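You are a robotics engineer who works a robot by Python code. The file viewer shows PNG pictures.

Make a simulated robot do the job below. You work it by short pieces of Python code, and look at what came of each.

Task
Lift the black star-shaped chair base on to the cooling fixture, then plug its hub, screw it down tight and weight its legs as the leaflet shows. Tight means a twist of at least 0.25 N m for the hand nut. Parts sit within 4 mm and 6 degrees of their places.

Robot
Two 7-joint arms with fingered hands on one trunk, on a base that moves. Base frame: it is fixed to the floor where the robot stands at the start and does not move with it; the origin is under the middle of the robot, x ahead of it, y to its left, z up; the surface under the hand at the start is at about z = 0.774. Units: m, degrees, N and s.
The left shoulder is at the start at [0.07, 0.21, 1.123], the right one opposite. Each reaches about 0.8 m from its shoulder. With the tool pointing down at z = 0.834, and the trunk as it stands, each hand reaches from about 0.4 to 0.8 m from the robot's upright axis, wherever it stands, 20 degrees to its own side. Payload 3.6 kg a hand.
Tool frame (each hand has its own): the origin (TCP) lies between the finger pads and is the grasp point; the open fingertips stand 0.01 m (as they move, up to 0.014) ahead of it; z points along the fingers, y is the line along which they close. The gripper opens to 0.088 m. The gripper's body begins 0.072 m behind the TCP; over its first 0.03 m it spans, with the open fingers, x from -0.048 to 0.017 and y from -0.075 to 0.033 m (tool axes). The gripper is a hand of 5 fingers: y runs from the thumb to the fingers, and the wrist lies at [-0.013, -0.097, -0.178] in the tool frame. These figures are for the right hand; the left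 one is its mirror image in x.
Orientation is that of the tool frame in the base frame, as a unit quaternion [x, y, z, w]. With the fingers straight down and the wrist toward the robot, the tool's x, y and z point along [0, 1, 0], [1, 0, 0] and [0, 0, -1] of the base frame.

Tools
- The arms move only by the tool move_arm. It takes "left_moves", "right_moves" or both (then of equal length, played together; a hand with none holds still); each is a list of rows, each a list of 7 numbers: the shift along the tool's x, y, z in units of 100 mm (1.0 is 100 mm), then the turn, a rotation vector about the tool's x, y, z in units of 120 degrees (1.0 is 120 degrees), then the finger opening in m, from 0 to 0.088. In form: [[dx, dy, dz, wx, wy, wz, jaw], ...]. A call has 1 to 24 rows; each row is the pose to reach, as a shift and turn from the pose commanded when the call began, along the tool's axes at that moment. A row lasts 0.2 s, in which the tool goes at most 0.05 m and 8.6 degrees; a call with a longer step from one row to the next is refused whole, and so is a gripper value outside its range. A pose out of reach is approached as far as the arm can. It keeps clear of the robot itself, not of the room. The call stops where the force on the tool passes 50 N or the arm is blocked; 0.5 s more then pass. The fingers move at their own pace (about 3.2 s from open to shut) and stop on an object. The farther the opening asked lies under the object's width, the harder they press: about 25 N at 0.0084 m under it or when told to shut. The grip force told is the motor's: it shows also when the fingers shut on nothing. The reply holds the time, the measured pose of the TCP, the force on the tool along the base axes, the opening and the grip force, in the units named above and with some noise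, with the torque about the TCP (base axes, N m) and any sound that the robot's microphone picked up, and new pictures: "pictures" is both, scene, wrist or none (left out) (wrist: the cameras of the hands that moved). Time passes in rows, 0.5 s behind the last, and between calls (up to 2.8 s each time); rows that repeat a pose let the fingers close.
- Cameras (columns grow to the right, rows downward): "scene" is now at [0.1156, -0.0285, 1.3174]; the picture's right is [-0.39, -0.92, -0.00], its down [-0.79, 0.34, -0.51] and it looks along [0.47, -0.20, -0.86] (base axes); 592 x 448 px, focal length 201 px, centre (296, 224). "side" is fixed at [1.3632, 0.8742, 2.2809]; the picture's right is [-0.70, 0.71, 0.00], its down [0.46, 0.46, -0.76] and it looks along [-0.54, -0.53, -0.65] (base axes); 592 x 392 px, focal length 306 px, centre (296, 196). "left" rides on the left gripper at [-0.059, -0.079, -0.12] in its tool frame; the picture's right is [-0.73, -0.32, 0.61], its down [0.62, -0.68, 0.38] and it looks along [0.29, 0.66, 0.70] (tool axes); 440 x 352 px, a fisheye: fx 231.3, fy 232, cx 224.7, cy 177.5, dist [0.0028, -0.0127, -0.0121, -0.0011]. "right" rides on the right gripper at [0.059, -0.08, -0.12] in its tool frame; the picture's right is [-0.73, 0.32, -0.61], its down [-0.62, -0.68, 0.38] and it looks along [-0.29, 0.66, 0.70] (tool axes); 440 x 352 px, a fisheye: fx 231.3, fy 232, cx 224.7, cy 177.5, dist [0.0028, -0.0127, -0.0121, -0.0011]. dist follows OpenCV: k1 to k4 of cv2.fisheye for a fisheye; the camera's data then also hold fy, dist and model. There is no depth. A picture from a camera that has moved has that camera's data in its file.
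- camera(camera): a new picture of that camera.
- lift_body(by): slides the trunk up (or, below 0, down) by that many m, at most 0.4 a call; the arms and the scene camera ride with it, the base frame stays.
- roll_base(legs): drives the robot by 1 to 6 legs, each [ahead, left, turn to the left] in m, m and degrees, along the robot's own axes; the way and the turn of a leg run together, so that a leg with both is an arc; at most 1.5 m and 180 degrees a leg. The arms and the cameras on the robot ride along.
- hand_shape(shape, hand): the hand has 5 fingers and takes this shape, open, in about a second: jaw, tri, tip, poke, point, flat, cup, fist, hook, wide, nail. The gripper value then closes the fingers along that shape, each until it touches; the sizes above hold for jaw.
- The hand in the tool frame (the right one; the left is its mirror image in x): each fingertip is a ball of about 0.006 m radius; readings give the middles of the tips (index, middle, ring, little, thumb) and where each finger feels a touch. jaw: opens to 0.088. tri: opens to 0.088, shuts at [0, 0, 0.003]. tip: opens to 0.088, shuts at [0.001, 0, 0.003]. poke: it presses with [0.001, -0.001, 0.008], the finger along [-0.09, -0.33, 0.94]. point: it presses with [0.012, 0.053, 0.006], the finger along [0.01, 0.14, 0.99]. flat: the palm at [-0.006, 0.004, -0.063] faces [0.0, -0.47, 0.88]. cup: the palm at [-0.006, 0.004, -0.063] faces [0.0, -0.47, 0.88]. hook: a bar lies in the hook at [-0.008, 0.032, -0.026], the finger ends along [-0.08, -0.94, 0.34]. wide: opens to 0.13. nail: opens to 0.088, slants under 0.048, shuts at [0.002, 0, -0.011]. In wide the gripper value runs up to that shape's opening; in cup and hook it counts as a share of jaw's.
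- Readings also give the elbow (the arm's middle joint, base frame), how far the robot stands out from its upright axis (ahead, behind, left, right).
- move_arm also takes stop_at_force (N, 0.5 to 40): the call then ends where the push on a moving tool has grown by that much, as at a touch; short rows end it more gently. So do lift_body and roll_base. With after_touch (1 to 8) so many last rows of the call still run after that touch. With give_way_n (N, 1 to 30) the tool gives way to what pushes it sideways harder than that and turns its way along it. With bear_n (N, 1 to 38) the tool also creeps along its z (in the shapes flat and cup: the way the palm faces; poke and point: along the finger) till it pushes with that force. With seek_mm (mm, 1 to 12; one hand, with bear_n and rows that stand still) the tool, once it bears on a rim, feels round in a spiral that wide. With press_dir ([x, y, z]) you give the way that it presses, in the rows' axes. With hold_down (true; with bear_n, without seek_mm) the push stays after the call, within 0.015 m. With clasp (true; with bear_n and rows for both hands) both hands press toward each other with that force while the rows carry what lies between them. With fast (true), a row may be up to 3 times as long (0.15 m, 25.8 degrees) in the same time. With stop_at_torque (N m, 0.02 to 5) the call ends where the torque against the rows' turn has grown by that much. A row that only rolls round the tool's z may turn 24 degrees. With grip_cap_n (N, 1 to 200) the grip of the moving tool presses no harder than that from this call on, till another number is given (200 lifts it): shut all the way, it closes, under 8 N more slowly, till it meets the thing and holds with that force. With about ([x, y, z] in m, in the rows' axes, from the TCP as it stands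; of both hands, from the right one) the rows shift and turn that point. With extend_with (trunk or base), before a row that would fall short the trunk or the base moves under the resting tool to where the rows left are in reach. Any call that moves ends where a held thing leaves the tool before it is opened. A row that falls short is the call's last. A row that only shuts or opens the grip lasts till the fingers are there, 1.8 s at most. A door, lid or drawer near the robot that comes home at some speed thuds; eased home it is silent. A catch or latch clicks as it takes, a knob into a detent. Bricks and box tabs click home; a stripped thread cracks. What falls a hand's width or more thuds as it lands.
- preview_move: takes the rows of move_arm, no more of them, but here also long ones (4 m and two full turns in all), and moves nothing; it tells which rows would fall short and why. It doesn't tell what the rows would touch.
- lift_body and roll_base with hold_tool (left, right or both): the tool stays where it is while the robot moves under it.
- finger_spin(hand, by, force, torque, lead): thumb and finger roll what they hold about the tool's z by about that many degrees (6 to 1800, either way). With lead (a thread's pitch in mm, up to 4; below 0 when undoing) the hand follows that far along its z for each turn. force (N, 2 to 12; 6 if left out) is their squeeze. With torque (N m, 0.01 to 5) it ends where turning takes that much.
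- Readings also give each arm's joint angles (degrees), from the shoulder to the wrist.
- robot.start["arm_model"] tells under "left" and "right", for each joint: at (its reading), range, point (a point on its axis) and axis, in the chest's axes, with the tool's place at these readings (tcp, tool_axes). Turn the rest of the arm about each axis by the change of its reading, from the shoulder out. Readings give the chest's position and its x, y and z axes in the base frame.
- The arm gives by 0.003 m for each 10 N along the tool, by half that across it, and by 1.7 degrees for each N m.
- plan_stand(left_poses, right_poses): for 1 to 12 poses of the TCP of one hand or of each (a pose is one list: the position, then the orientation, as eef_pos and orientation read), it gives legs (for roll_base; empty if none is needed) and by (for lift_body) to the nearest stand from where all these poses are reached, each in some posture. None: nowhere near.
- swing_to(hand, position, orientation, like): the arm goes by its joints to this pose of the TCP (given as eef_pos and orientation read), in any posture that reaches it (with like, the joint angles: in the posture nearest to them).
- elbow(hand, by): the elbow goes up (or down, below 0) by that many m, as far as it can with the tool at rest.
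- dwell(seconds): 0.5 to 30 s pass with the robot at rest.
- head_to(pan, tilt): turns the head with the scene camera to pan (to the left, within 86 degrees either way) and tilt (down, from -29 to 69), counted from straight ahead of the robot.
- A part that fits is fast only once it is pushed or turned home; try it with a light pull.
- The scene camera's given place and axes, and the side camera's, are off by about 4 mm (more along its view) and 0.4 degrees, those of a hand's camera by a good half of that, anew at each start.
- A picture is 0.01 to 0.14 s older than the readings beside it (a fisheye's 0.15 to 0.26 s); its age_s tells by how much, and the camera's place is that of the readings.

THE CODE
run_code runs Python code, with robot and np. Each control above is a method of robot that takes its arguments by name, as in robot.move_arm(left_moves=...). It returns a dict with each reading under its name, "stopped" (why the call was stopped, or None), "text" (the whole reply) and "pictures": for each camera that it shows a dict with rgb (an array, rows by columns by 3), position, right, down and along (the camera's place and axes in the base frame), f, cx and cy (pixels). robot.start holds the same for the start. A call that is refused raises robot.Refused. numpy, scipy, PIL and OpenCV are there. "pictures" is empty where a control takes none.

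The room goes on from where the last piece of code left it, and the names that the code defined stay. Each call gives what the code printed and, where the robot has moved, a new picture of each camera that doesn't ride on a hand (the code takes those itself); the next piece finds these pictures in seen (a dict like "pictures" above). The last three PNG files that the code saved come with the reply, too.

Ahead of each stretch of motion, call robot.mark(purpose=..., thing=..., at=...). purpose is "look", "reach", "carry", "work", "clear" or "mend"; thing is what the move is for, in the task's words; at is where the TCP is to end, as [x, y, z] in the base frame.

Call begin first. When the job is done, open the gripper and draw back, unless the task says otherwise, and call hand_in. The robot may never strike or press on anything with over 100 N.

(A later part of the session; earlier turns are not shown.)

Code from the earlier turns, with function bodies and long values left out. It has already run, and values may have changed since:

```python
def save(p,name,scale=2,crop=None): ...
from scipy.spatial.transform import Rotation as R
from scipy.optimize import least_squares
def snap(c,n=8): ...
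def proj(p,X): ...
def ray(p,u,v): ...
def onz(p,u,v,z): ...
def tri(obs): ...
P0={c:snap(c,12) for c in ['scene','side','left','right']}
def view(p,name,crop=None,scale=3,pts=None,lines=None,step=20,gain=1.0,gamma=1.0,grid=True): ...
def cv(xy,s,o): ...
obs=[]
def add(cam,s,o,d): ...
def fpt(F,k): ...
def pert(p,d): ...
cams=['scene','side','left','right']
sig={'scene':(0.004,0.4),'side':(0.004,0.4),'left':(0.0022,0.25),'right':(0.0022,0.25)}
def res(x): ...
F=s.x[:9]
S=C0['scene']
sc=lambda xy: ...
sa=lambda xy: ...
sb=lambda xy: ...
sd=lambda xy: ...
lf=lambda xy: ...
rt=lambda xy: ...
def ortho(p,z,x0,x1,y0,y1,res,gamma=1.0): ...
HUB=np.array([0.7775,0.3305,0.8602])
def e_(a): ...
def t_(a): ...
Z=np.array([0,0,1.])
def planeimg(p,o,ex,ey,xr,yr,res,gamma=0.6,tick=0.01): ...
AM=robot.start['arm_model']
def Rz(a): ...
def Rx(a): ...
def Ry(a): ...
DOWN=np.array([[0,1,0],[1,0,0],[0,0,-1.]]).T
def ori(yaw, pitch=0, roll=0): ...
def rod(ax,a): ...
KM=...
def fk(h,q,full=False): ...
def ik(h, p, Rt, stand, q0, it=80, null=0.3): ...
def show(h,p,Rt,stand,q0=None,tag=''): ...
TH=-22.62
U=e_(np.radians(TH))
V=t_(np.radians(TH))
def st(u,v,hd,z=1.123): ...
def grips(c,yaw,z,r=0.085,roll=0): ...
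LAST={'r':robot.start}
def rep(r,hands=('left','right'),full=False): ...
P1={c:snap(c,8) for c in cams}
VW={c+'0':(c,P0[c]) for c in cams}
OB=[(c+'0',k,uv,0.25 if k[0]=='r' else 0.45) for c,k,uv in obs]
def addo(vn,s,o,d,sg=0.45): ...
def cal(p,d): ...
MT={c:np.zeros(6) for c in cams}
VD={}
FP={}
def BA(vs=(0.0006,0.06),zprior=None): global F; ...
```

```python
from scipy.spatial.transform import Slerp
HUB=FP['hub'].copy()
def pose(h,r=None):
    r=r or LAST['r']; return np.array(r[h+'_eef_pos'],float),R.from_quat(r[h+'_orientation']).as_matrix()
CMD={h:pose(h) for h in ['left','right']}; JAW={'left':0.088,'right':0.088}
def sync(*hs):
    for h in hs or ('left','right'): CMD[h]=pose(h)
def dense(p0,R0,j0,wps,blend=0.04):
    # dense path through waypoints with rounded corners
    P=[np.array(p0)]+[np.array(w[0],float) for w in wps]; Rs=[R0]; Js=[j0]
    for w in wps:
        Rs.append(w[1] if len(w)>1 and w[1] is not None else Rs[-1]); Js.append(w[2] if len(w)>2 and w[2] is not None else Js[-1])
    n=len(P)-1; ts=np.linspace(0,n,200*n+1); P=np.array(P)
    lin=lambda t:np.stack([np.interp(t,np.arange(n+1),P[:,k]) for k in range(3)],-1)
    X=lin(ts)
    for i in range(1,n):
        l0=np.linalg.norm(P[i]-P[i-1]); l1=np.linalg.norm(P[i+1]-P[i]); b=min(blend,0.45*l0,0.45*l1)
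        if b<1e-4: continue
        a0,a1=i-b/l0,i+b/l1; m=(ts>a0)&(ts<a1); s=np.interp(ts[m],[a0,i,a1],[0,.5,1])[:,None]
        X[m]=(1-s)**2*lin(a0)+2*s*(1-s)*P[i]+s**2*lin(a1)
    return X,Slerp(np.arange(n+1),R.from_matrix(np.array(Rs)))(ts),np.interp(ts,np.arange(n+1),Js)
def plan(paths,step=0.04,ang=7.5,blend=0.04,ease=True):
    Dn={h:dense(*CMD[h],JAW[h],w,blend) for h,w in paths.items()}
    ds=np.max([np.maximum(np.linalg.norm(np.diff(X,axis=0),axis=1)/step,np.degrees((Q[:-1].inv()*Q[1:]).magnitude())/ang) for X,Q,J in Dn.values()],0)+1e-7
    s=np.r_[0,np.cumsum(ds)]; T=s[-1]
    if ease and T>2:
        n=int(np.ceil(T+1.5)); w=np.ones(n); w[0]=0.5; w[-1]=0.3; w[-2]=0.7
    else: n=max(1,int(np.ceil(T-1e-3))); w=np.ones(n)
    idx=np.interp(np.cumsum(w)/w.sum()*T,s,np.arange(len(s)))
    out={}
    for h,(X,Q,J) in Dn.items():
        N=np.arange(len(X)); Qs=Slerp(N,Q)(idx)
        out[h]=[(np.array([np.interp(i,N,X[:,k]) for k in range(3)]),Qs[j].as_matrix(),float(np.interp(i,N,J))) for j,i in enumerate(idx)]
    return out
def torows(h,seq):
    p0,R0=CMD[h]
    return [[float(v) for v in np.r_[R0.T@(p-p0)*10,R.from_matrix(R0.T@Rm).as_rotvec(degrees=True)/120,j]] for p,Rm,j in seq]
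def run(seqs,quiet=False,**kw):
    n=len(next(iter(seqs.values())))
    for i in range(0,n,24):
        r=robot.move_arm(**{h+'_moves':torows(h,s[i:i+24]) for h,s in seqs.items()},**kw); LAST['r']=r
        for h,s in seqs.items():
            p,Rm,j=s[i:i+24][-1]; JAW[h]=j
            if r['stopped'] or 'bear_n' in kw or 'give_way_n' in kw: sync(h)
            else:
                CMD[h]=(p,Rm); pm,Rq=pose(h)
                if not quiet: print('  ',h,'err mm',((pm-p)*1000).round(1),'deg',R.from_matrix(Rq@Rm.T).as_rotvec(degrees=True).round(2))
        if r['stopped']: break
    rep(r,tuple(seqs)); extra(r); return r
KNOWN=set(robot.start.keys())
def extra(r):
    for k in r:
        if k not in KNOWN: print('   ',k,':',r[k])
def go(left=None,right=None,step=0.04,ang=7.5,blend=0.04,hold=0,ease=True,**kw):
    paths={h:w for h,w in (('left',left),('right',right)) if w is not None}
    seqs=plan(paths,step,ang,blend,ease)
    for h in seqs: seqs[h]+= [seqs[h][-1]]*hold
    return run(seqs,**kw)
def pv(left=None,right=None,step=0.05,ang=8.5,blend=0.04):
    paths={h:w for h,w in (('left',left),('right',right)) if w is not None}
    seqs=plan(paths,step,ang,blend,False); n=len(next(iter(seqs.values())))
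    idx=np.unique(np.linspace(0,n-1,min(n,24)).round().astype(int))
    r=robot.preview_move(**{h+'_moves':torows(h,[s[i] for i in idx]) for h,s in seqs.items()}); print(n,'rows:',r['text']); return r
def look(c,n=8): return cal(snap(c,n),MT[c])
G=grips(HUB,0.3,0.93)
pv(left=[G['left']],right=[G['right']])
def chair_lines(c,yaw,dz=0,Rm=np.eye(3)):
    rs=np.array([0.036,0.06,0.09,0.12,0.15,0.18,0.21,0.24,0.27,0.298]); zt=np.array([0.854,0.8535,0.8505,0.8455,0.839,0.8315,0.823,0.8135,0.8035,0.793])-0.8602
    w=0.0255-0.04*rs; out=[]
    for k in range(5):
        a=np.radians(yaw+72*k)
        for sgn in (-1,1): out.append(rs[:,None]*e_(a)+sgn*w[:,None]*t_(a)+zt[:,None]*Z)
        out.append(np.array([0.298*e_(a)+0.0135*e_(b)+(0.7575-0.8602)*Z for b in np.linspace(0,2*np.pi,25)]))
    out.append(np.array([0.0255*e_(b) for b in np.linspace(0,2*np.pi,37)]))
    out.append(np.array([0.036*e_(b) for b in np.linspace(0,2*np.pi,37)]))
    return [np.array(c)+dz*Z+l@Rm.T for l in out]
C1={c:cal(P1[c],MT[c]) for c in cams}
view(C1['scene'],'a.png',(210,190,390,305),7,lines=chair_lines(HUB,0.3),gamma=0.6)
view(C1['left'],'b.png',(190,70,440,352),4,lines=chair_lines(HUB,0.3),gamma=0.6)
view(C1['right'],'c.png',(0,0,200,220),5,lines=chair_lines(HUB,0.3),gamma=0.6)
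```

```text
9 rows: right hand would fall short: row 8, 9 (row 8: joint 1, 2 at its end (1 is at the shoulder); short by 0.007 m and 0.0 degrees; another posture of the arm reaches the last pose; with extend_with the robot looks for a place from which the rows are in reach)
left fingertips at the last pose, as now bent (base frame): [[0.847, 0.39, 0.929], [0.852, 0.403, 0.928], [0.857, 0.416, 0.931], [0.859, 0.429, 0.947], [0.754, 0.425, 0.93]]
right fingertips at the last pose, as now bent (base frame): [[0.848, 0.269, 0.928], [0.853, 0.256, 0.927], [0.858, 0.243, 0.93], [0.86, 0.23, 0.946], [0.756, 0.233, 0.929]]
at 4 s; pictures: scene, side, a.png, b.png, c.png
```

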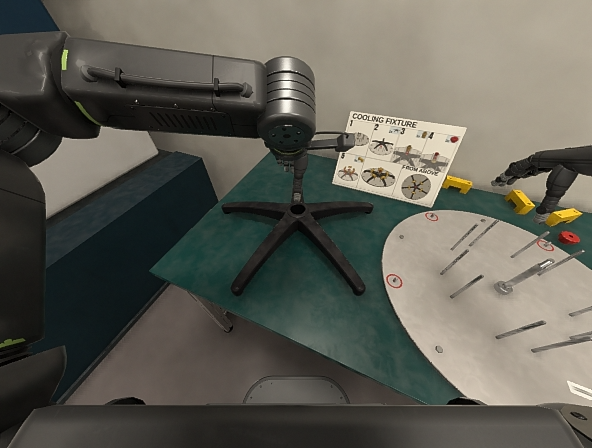

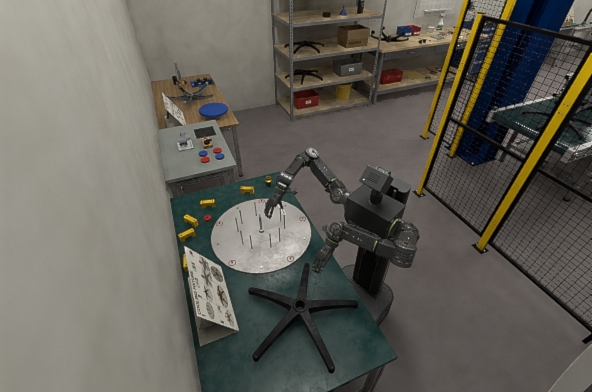

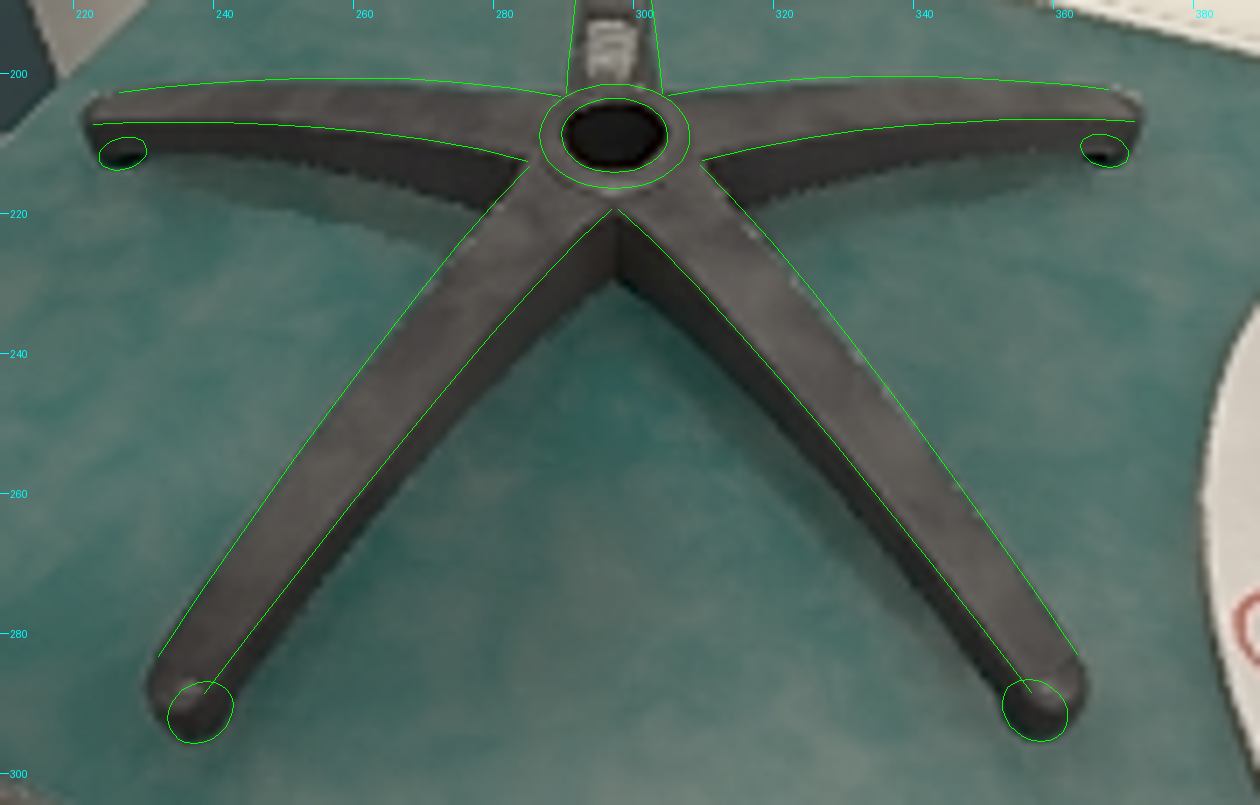

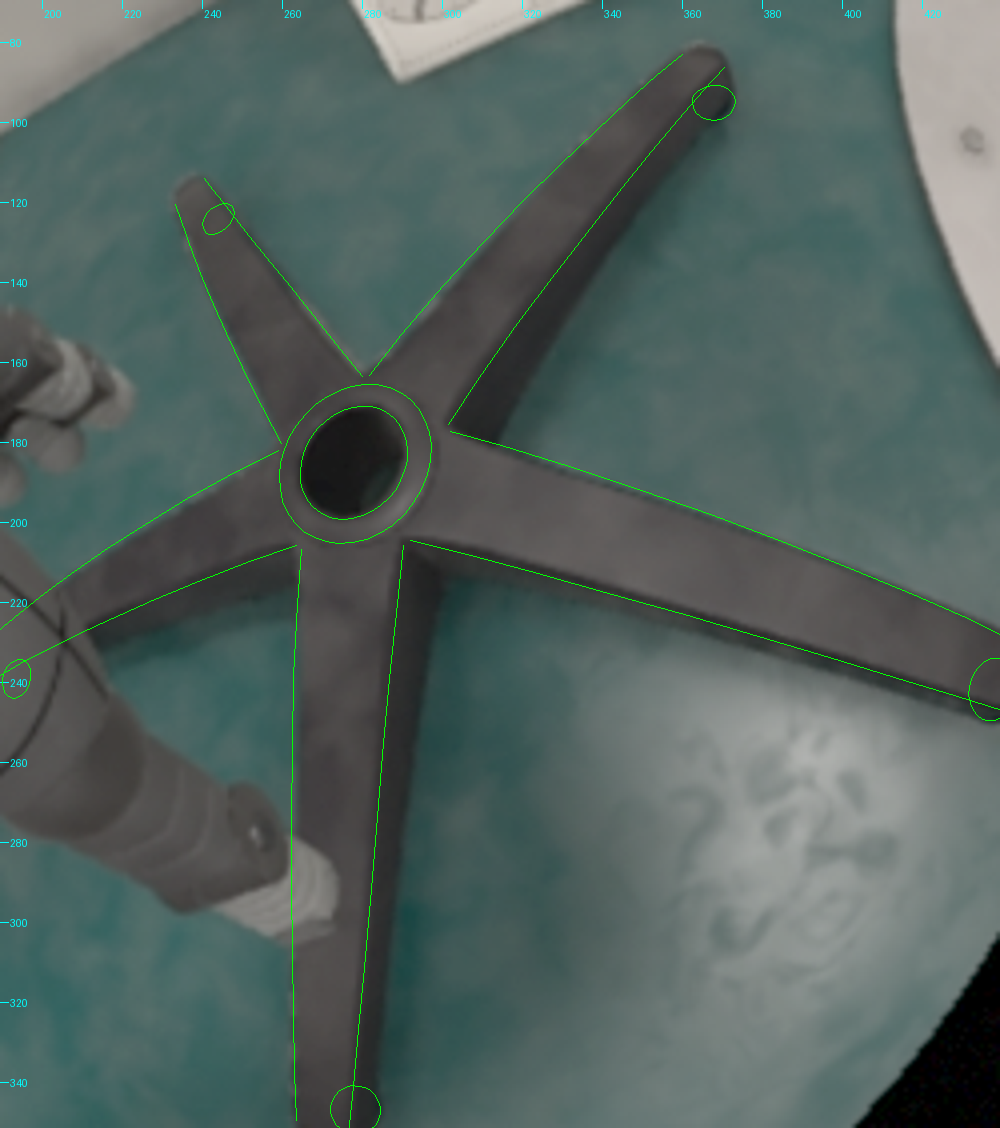

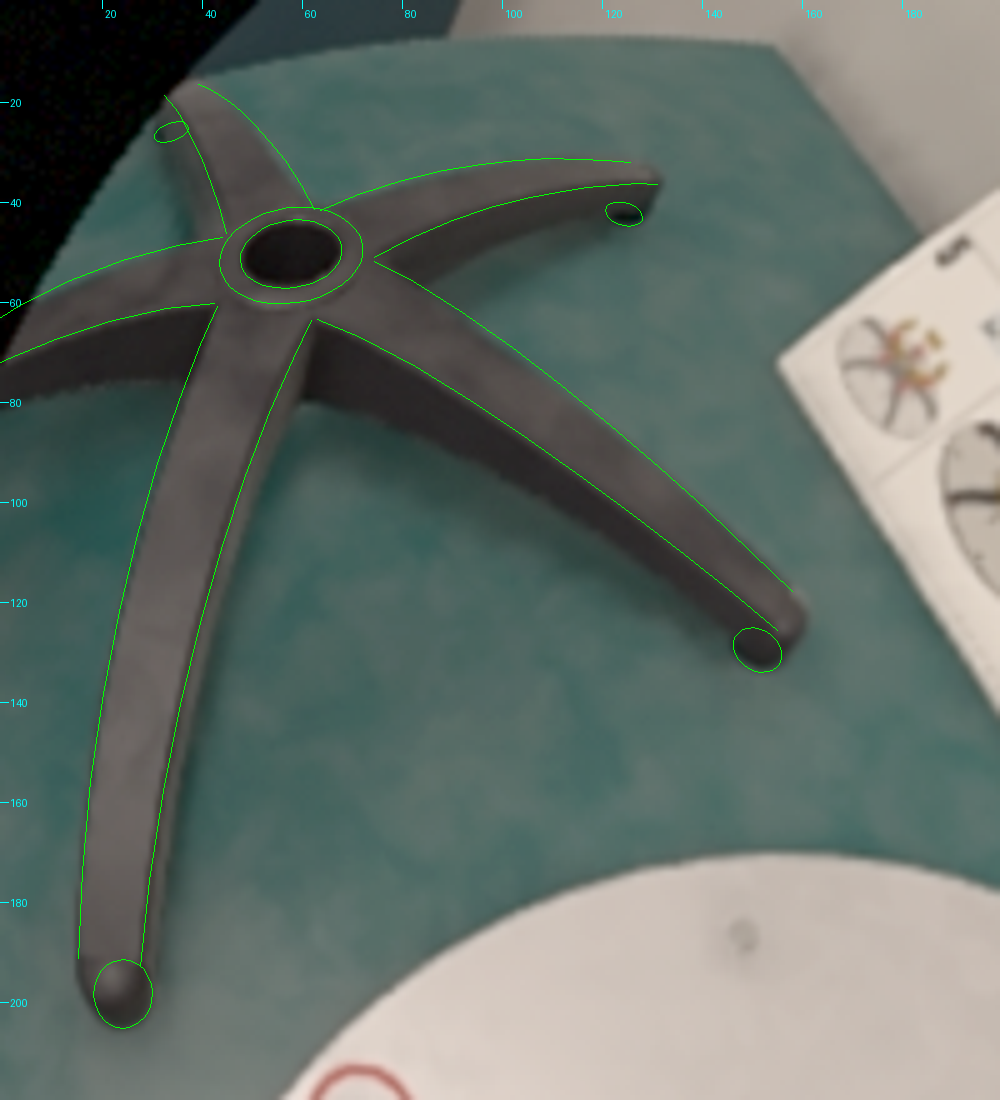

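```python
def stand_now():
    r=LAST['r']; x,y,hd=r['robot x, y, heading']; return (x,y,hd,r['chest position'][2])
QN=[90,25,-93,70,70,-55,35]
G=grips(HUB,0.25,0.92)
q1=show('right',*G['right'],stand_now(),QN); q0=np.array(LAST['r']['right_joint angles'])
for s_ in np.linspace(0,1,11):
    p,Rm=fk('right',q0+(q1-q0)*s_); sn=stand_now(); print(Rz(sn[2])@p+[sn[0],sn[1],sn[3]],Rm[:,2])
for stand in [st(0.02,-0.18,-5),st(0.04,-0.2,0),st(0.06,-0.15,-5),st(0.06,-0.15,-10)]:
  print(np.round(stand,3))
  for z in [1.02,0.84]:
    for h,(p,Rt) in grips(F[:2],13.3,z).items(): show(h,p,Rt,stand,QN,tag='place %.2f'%z)
```

```text
right [ 89.  29. -93.  80.  66. -56.  41.] err 0.000 margin 25 elbow [ 0.51 -0.    1.12]
[ 0.5607 -0.0633  1.0961] [ 0.0019  0.     -1.    ]
[ 0.5842 -0.0724  1.0708] [ 0.0277  0.1228 -0.9921]
[ 0.6113 -0.0687  1.0411] [ 0.0353  0.2254 -0.9736]
[ 0.6412 -0.0517  1.0105] [ 0.0252  0.3036 -0.9525]
[ 0.6718 -0.0223  0.9819] [ 0.0007  0.3539 -0.9353]
[0.7013 0.0173 0.9576] [-0.0322  0.3732 -0.9272]
[0.7279 0.0639 0.9385] [-0.065   0.3594 -0.9309]
[0.7506 0.1136 0.9251] [-0.0878  0.3122 -0.9459]
[0.7695 0.1629 0.9173] [-0.0903  0.2333 -0.9682]
[0.7857 0.2089 0.9154] [-0.0631  0.1269 -0.9899]
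[0.8008 0.2497 0.92  ] [-0. -0. -1.]
[-0.051 -0.174 -5.     1.123]
place 1.02 left [ 116.   24. -111.   93.   77.  -65.   74.] err 0.000 margin 16 elbow [0.31 0.11 1.24]
place 1.02 right [100.  31. -92.  75.  92. -58.   9.] err 0.000 margin 23 elbow [ 0.26 -0.55  1.17]
place 0.84 left [  87.   25. -105.   91.   48.  -64.   82.] err 0.000 margin 17 elbow [0.33 0.11 1.1 ]
place 0.84 right [ 74.  30. -83.  73.  72. -48.   8.] err 0.000 margin 33 elbow [ 0.26 -0.54  1.05]
[-0.04  -0.2    0.     1.123]
place 1.02 left [ 115.   22. -110.   93.   77.  -64.   71.] err 0.000 margin 17 elbow [0.3  0.1  1.24]
place 1.02 right [102.  38. -94.  85.  88. -58.  18.] err 0.000 margin 23 elbow [ 0.28 -0.58  1.17]
place 0.84 left [  86.   23. -104.   91.   48.  -63.   79.] err 0.000 margin 18 elbow [0.32 0.11 1.1 ]
place 0.84 right [ 73.  37. -84.  83.  66. -49.  19.] err 0.000 margin 32 elbow [ 0.28 -0.57  1.05]
[-0.002 -0.162 -5.     1.123]
place 1.02 left [ 121.   24. -114.  103.   78.  -66.   84.] err 0.000 margin 15 elbow [0.35 0.12 1.26]
place 1.02 right [102.  40. -94.  91.  89. -58.  17.] err 0.000 margin 23 elbow [ 0.28 -0.57  1.17]
place 0.84 left [  92.   24. -111.  102.   47.  -67.   93.] err 0.000 margin 14 elbow [0.38 0.12 1.12]
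place 0.84 right [ 73.  39. -84.  89.  67. -49.  18.] err 0.000 margin 32 elbow [ 0.28 -0.57  1.05]
[ -0.002  -0.162 -10.      1.123]
place 1.02 left [ 123.   31. -116.  108.   76.  -68.   86.] err 0.000 margin 13 elbow [0.36 0.13 1.26]
place 1.02 right [101.  32. -93.  85.  91. -57.  14.] err 0.000 margin 24 elbow [ 0.27 -0.56  1.18]
place 0.84 left [  92.   31. -112.  107.   46.  -68.   96.] err 0.000 margin 13 elbow [0.4  0.12 1.12]
place 0.84 right [ 74.  31. -85.  83.  68. -49.  14.] err 0.000 margin 32 elbow [ 0.27 -0.56  1.05]
at 4 s; pictures: none, as the robot has not moved
```

```python
def swing(h,p,Rm,like=None):
    kw={} if like is None else {'like':[float(v) for v in like]}
    r=robot.swing_to(hand=h,position=[float(v) for v in p],orientation=[float(v) for v in R.from_matrix(Rm).as_quat()],**kw)
    rep(r,(h,)); CMD[h]=(np.array(p),Rm) if not r['stopped'] else pose(h); return r
def mark(pu,th,at): robot.mark(purpose=pu,thing=th,at=[float(v) for v in at])
CH='black star-shaped chair base'
G=grips(HUB,0.25,0.92); GG=grips(HUB,0.25,0.826)
mark('reach',CH,GG['left'][0])
go(left=[(*G['left'],0.07)])
mark('reach',CH,GG['right'][0])
swing('right',*G['right'],like=q1)
P2={c:snap(c,8) for c in cams}; C2={c:cal(P2[c],MT[c]) for c in cams}
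view(C2['scene'],'a.png',(150,100,450,330),4,gamma=0.7)
view(C2['left'],'b.png',None,2.5,lines=chair_lines(HUB,0.25),gamma=0.6)
view(C2['right'],'c.png',None,2.5,lines=chair_lines(HUB,0.25),gamma=0.6)
```

```text
left err mm [-0.5  0.2  2.1] deg [ 0.14 -0.19  0.34]
t 7.1 stopped None base [0.1567, 0.3302, 0.4] chest z 1.1243
  left [0.8026 0.4096 0.9221] ypr [-17.4   0.1   0.2] F [0.4, 0.5, 0.0] T [-0.01, 0.02, -0.03] open 0.07 grip 0.1 q [ 103.   25. -115.   81.   77.  -44.   48.]
    left joints allow a turn about the tool's z of : [70.0, -80.0]
t 10.3 stopped None base [0.1567, 0.3302, 0.4] chest z 1.1221
  right [0.8044 0.2493 0.9204] ypr [18.1 -0.   0. ] F [0.5, 0.0, 0.4] T [0.04, -0.02, 0.01] open 0.0878 grip 0.0 q [ 87.  30. -90.  82.  64. -59.  41.]
at 10 s; pictures: scene, side, a.png, b.png, c.png
```

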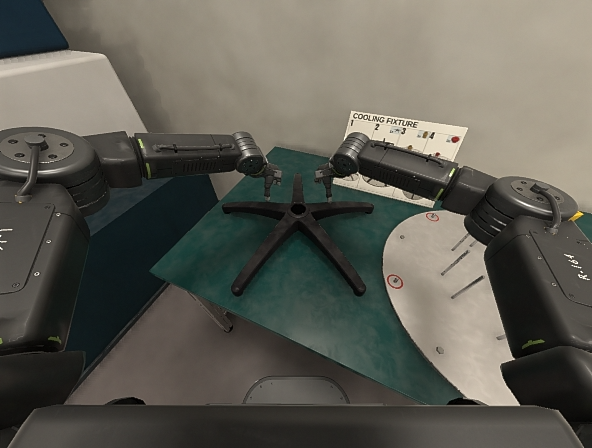

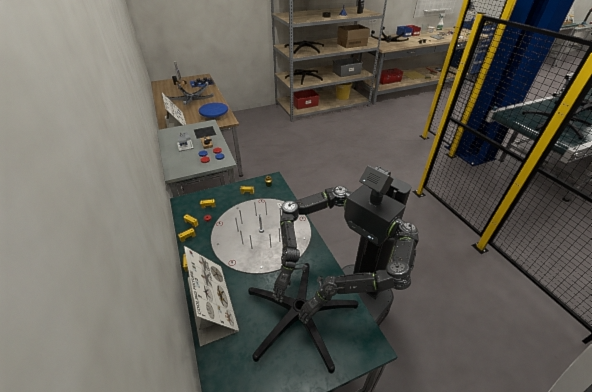

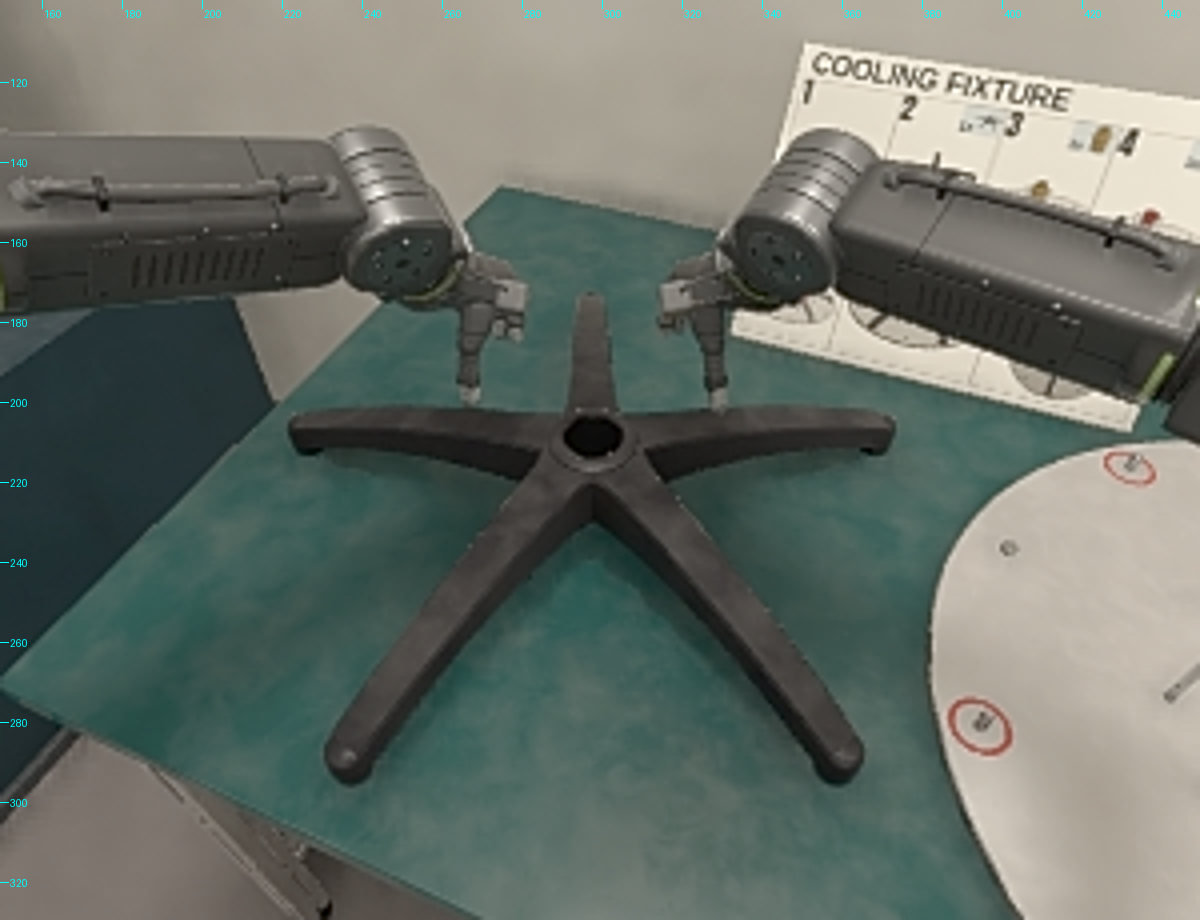

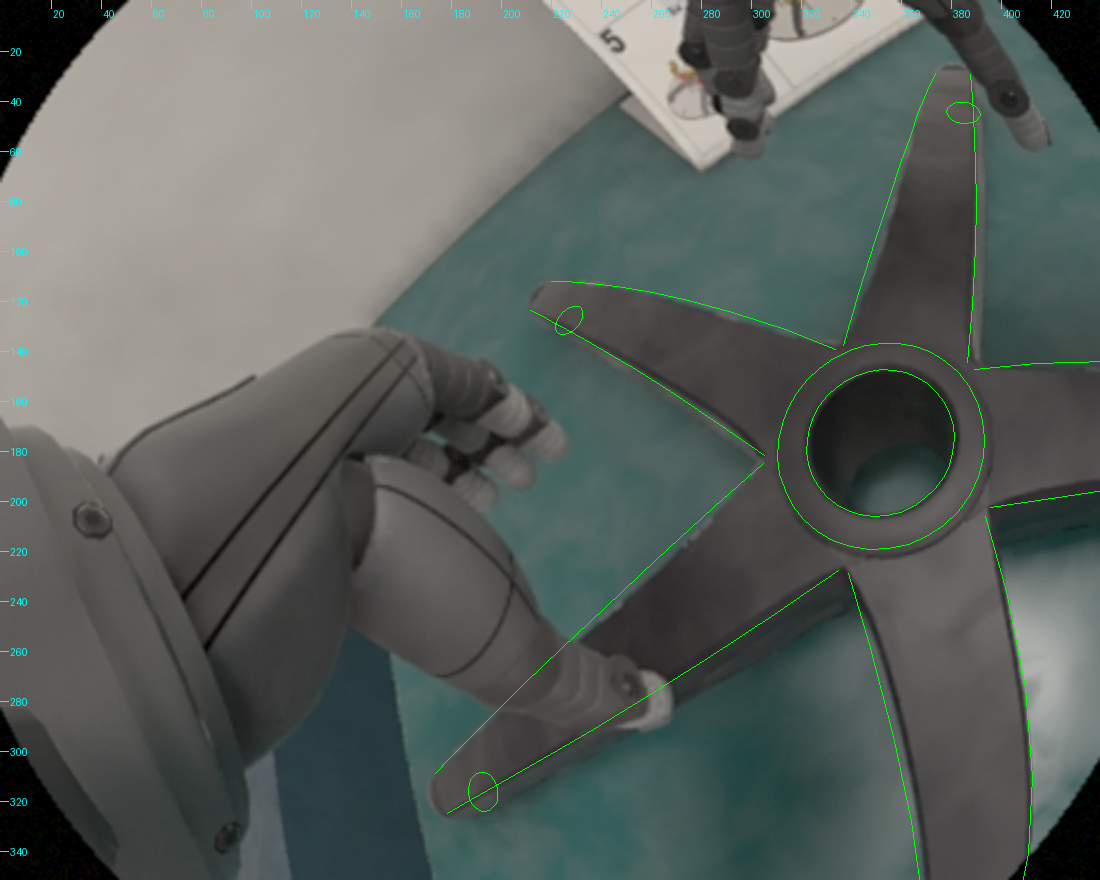

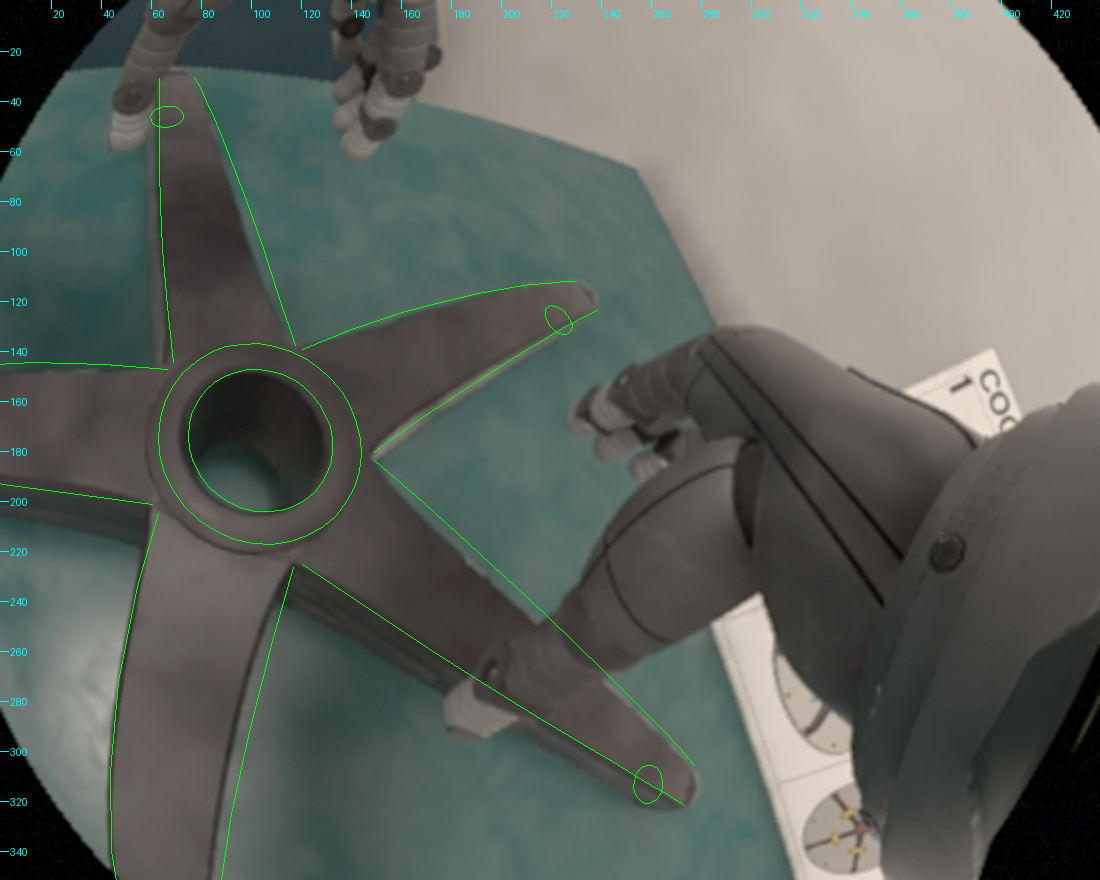

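```python
rep(LAST['r'])
HUB[0]-=0.0007
GG=grips(HUB,0.25,0.826)
mark('reach',CH,GG['right'][0])
go(left=[(*GG['left'],0.064)],right=[(*GG['right'],0.064)],step=0.02)
P3={c:snap(c,8) for c in cams}; C3={c:cal(P3[c],MT[c]) for c in cams}
if not LAST['r']['stopped']:
    r=go(left=[(*GG['left'],0.0)],right=[(*GG['right'],0.0)])
    print(r['text'])
P4={c:snap(c,8) for c in cams}; C4={c:cal(P4[c],MT[c]) for c in cams}
view(C4['left'],'b.png',None,2.5,lines=chair_lines(HUB,0.25),gamma=0.6)
view(C4['right'],'c.png',None,2.5,lines=chair_lines(HUB,0.25),gamma=0.6)
```

```text
t 10.3 stopped None base [0.1567, 0.3302, 0.4] chest z 1.1221
  left [0.8037 0.411  0.9207] ypr [-17.8   0.2   0. ] F [-0.2, 0.7, 0.0] T [0.01, 0.02, 0.0] open 0.07 grip 0.0 q [ 103.   25. -115.   81.   77.  -44.   48.]
  right [0.8044 0.2493 0.9204] ypr [18.1 -0.   0. ] F [0.5, 0.0, 0.4] T [0.04, -0.02, 0.01] open 0.0878 grip 0.0 q [ 87.  30. -90.  82.  64. -59.  41.]
   left err mm [-2.6  1.1  1.3] deg [ 0.16 -0.02 -0.23]
   right err mm [ 0.  -0.6  0.4] deg [ 0.    0.   -0.18]
t 12.3 stopped None base [0.1567, 0.3302, 0.4] chest z 1.1224
  left [0.7998 0.4105 0.8273] ypr [-18.   -0.    0.2] F [-0.4, -0.2, -1.0] T [0.03, -0.03, 0.0] open 0.0654 grip 0.1 q [  94.   23. -118.   77.   66.  -37.   55.]
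  right [0.8031 0.2471 0.8264] ypr [18.1 -0.   0. ] F [-0.6, -0.3, 0.7] T [0.03, 0.01, -0.01] open 0.0662 grip 3.5 q [ 77.  28. -92.  78.  56. -50.  43.]
    left joints allow a turn about the tool's z of : [10.0, -90.0]
    right joints allow a turn about the tool's z of : [90.0, -70.0]
   left err mm [-2.4  0.9  1.4] deg [ 0.07 -0.09 -0.48]
   right err mm [ 0.5 -0.7  0.2] deg [-0.03  0.16 -0.11]
t 14.6 stopped None base [0.1567, 0.3302, 0.4] chest z 1.1224
  left [0.8    0.4103 0.8274] ypr [-18.2   0.1   0.1] F [1.1, -0.5, 0.0] T [-0.01, 0.02, -0.18] open 0.0371 grip 24.9 q [  94.   23. -118.   77.   66.  -37.   55.]
  right [0.8036 0.247  0.8262] ypr [18.1 -0.2  0. ] F [1.2, -0.8, 0.3] T [-0.04, 0.03, 0.11] open 0.0359 grip 25.4 q [ 77.  28. -92.  77.  56. -50.  43.]
    left_mean force : [1.0, -0.25, -0.16]
    left_touch : [[-0.005, 0.0266, 0.0031], [0.0085, 0.0247, 0.0025], [0.0232, 0.0233, -0.0001], [0.0366, 0.0217, -0.0104], [0.0001, -0.0214, 0.0029]]
    right_mean force : [0.79, -0.36, -0.06]
    right_touch : [[0.0067, 0.0247, 0.0026], [-0.0087, 0.0242, 0.0031], [-0.0234, 0.0223, 0.0004], [-0.0344, 0.0208, -0.0109], [-0.0003, -0.023, 0.0026]]
    left joints allow a turn about the tool's z of : [10.0, -90.0]
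    right joints allow a turn about the tool's z of : [90.0, -70.0]
clock: 14.6
left_eef_pos: [0.8, 0.4103, 0.8274]
left_orientation: [0.81, 0.586, 0.001, 0.0]
left_contact_force: [1.1, -0.5, 0.0]
left_mean force: [1.0, -0.25, -0.16]
left_wrist_torque: [-0.01, 0.02, -0.18]
left_opening: 0.0371
left_grip_force: 24.9
left_shape: jaw
left_fingertips: [[-0.0048, 0.0288, 0.0025], [0.0104, 0.0289, 0.0031], [0.0227, 0.0288, -0.0002], [0.0361, 0.026, -0.0099], [-0.0002, -0.0253, 0.0036]]
left_touch: [[-0.005, 0.0266, 0.0031], [0.0085, 0.0247, 0.0025], [0.0232, 0.0233, -0.0001], [0.0366, 0.0217, -0.0104], [0.0001, -0.0214, 0.0029]]
left_joint angles: [93.5, 23.1, -118.4, 77.4, 66.5, -36.8, 54.8]
left_elbow: [0.5211, 0.6396, 1.1268]
right_eef_pos: [0.8036, 0.247, 0.8262]
right_orientation: [0.587, 0.81, -0.001, -0.001]
right_contact_force: [1.2, -0.8, 0.3]
right_mean force: [0.79, -0.36, -0.06]
right_wrist_torque: [-0.04, 0.03, 0.11]
right_opening: 0.0359
right_grip_force: 25.4
right_shape: jaw
right_fingertips: [[0.0043, 0.0283, 0.0027], [-0.0092, 0.027, 0.0034], [-0.0229, 0.0259, -0.0004], [-0.0358, 0.0238, -0.0103], [-0.0004, -0.0267, 0.0029]]
right_touch: [[0.0067, 0.0247, 0.0026], [-0.0087, 0.0242, 0.0031], [-0.0234, 0.0223, 0.0004], [-0.0344, 0.0208, -0.0109], [-0.0003, -0.023, 0.0026]]
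right_joint angles: [77.4, 28.3, -91.7, 77.4, 56.1, -50.2, 42.9]
right_elbow: [0.5067, 0.0012, 1.0606]
left joints allow a turn about the tool's z of: [10.0, -90.0]
right joints allow a turn about the tool's z of: [90.0, -70.0]
trunk travel left (down, up): [-0.659, 0.281]
robot x, y, heading: [0.1567, 0.3302, 0.4]
stands out: [0.703, 0.267, 0.385, 0.397]
chest position: [0.1624, 0.3317, 1.1224]
chest axes: [[1.0, 0.0044, -0.0042], [-0.0044, 1.0, 0.0003], [0.0042, -0.0003, 1.0]]
head pan, tilt: [-0.1, 48.0]
at 15 s; pictures: scene, side, b.png, c.png
```

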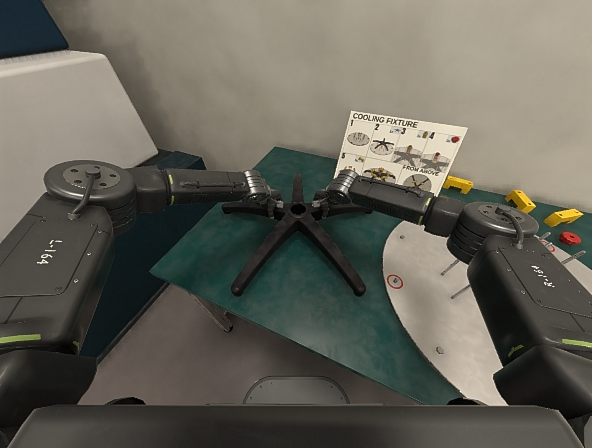

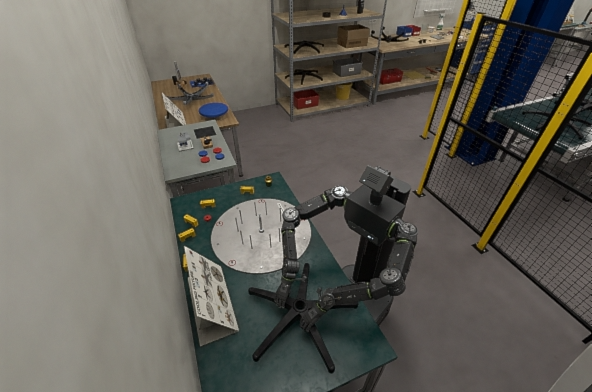

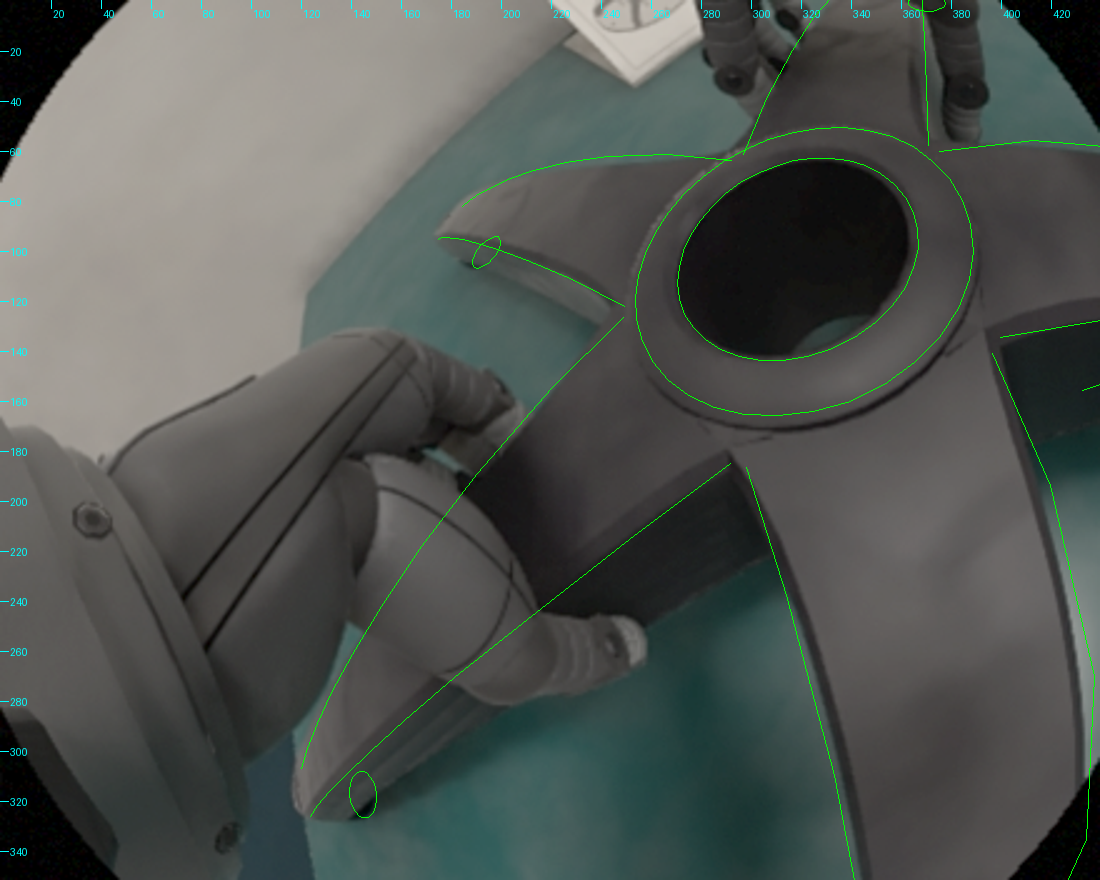

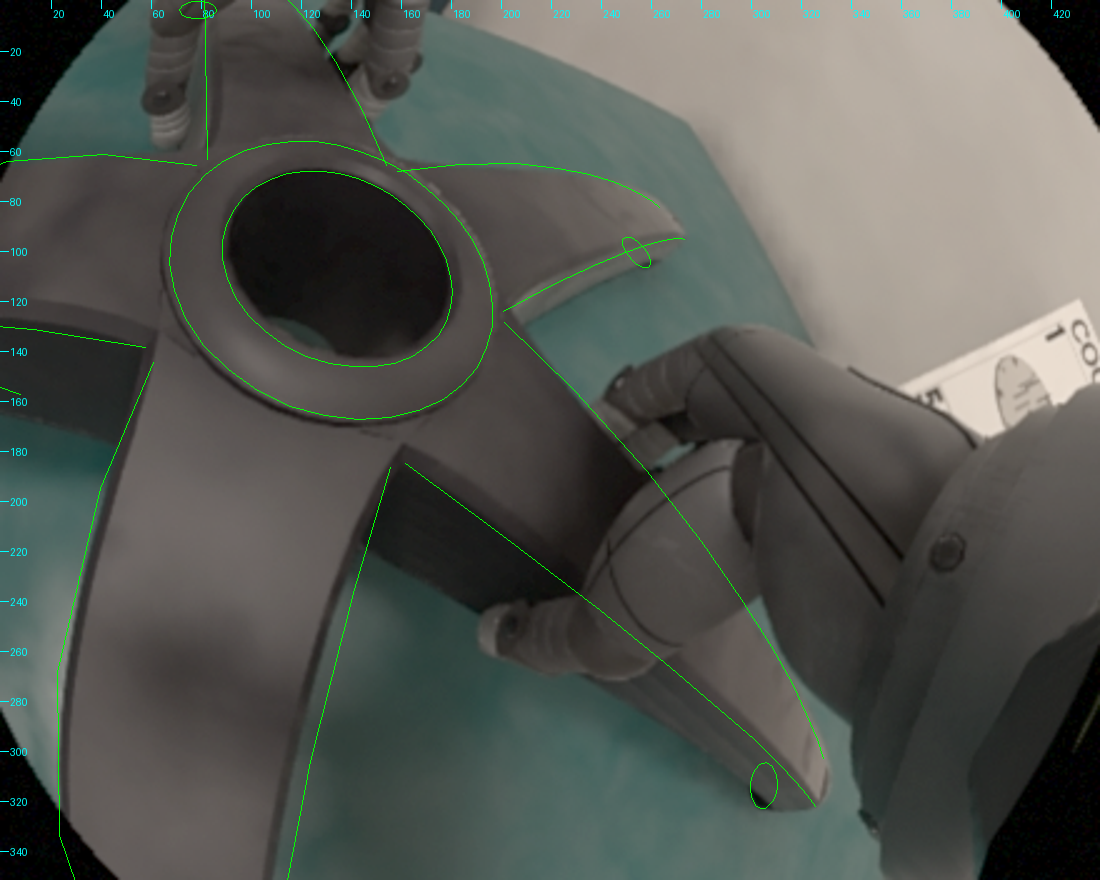

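```python
GR0={h:pose(h) for h in CMD}; HUB0=HUB.copy()
def both(d=(0,0,0),rot=(0,0,0),about=None):
    Rm=R.from_rotvec(rot,degrees=True).as_matrix(); c=np.zeros(3) if about is None else np.array(about)
    return {h:[(c+Rm@(CMD[h][0]-c)+np.array(d),Rm@CMD[h][1])] for h in CMD}
mark('carry',CH,CMD['right'][0]+[0,0,0.2])
r=go(**both((0,0,0.04)),step=0.008)
P5={c:snap(c,8) for c in cams}; C5={c:cal(P5[c],MT[c]) for c in cams}
dz=np.mean([pose(h)[0]-GR0[h][0] for h in CMD],0)
view(C5['scene'],'a.png',(200,140,400,320),6,lines=chair_lines(HUB+dz,0.25),gamma=0.6)
view(C5['side'],'b.png',(240,245,370,380),8,lines=chair_lines(HUB+dz,0.25),gamma=0.6)
view(C5['right'],'c.png',None,2.5,lines=chair_lines(HUB+dz,0.25),gamma=0.6)
```

```text
left err mm [ 1.6 -0.1  0. ] deg [ 0.04 -0.25 -0.48]
   right err mm [ 0.8 -0.4 -0.7] deg [ 0.16  0.03 -0.02]
t 16.6 stopped None base [0.1567, 0.3302, 0.4] chest z 1.1246
  left [0.804  0.4093 0.866 ] ypr [-18.2   0.2   0.1] F [-1.1, 1.4, -8.6] T [-0.02, -0.18, -0.18] open 0.0349 grip 25.1 q [  98.   24. -117.   80.   70.  -40.   52.]
  right [0.8039 0.2473 0.8653] ypr [18.2  0.   0.2] F [0.5, -2.2, -7.7] T [0.05, -0.19, 0.07] open 0.0345 grip 24.9 q [ 82.  30. -91.  81.  59. -54.  43.]
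    left_touch : [[-0.0053, 0.025, 0.0033], [0.0097, 0.0236, 0.0031], [0.0232, 0.0228, 0.0], [0.0354, 0.0209, -0.0099], [0.0001, -0.023, 0.003]]
    right_touch : [[0.0057, 0.0237, 0.0028], [-0.0091, 0.0227, 0.0042], [-0.0232, 0.0226, -0.0006], [-0.0352, 0.0204, -0.0107], [0.0007, -0.0236, 0.0034]]
    left joints allow a turn about the tool's z of : [70.0, -90.0]
    right joints allow a turn about the tool's z of : [90.0, -70.0]
at 17 s; pictures: scene, side, a.png, b.png, c.png
```

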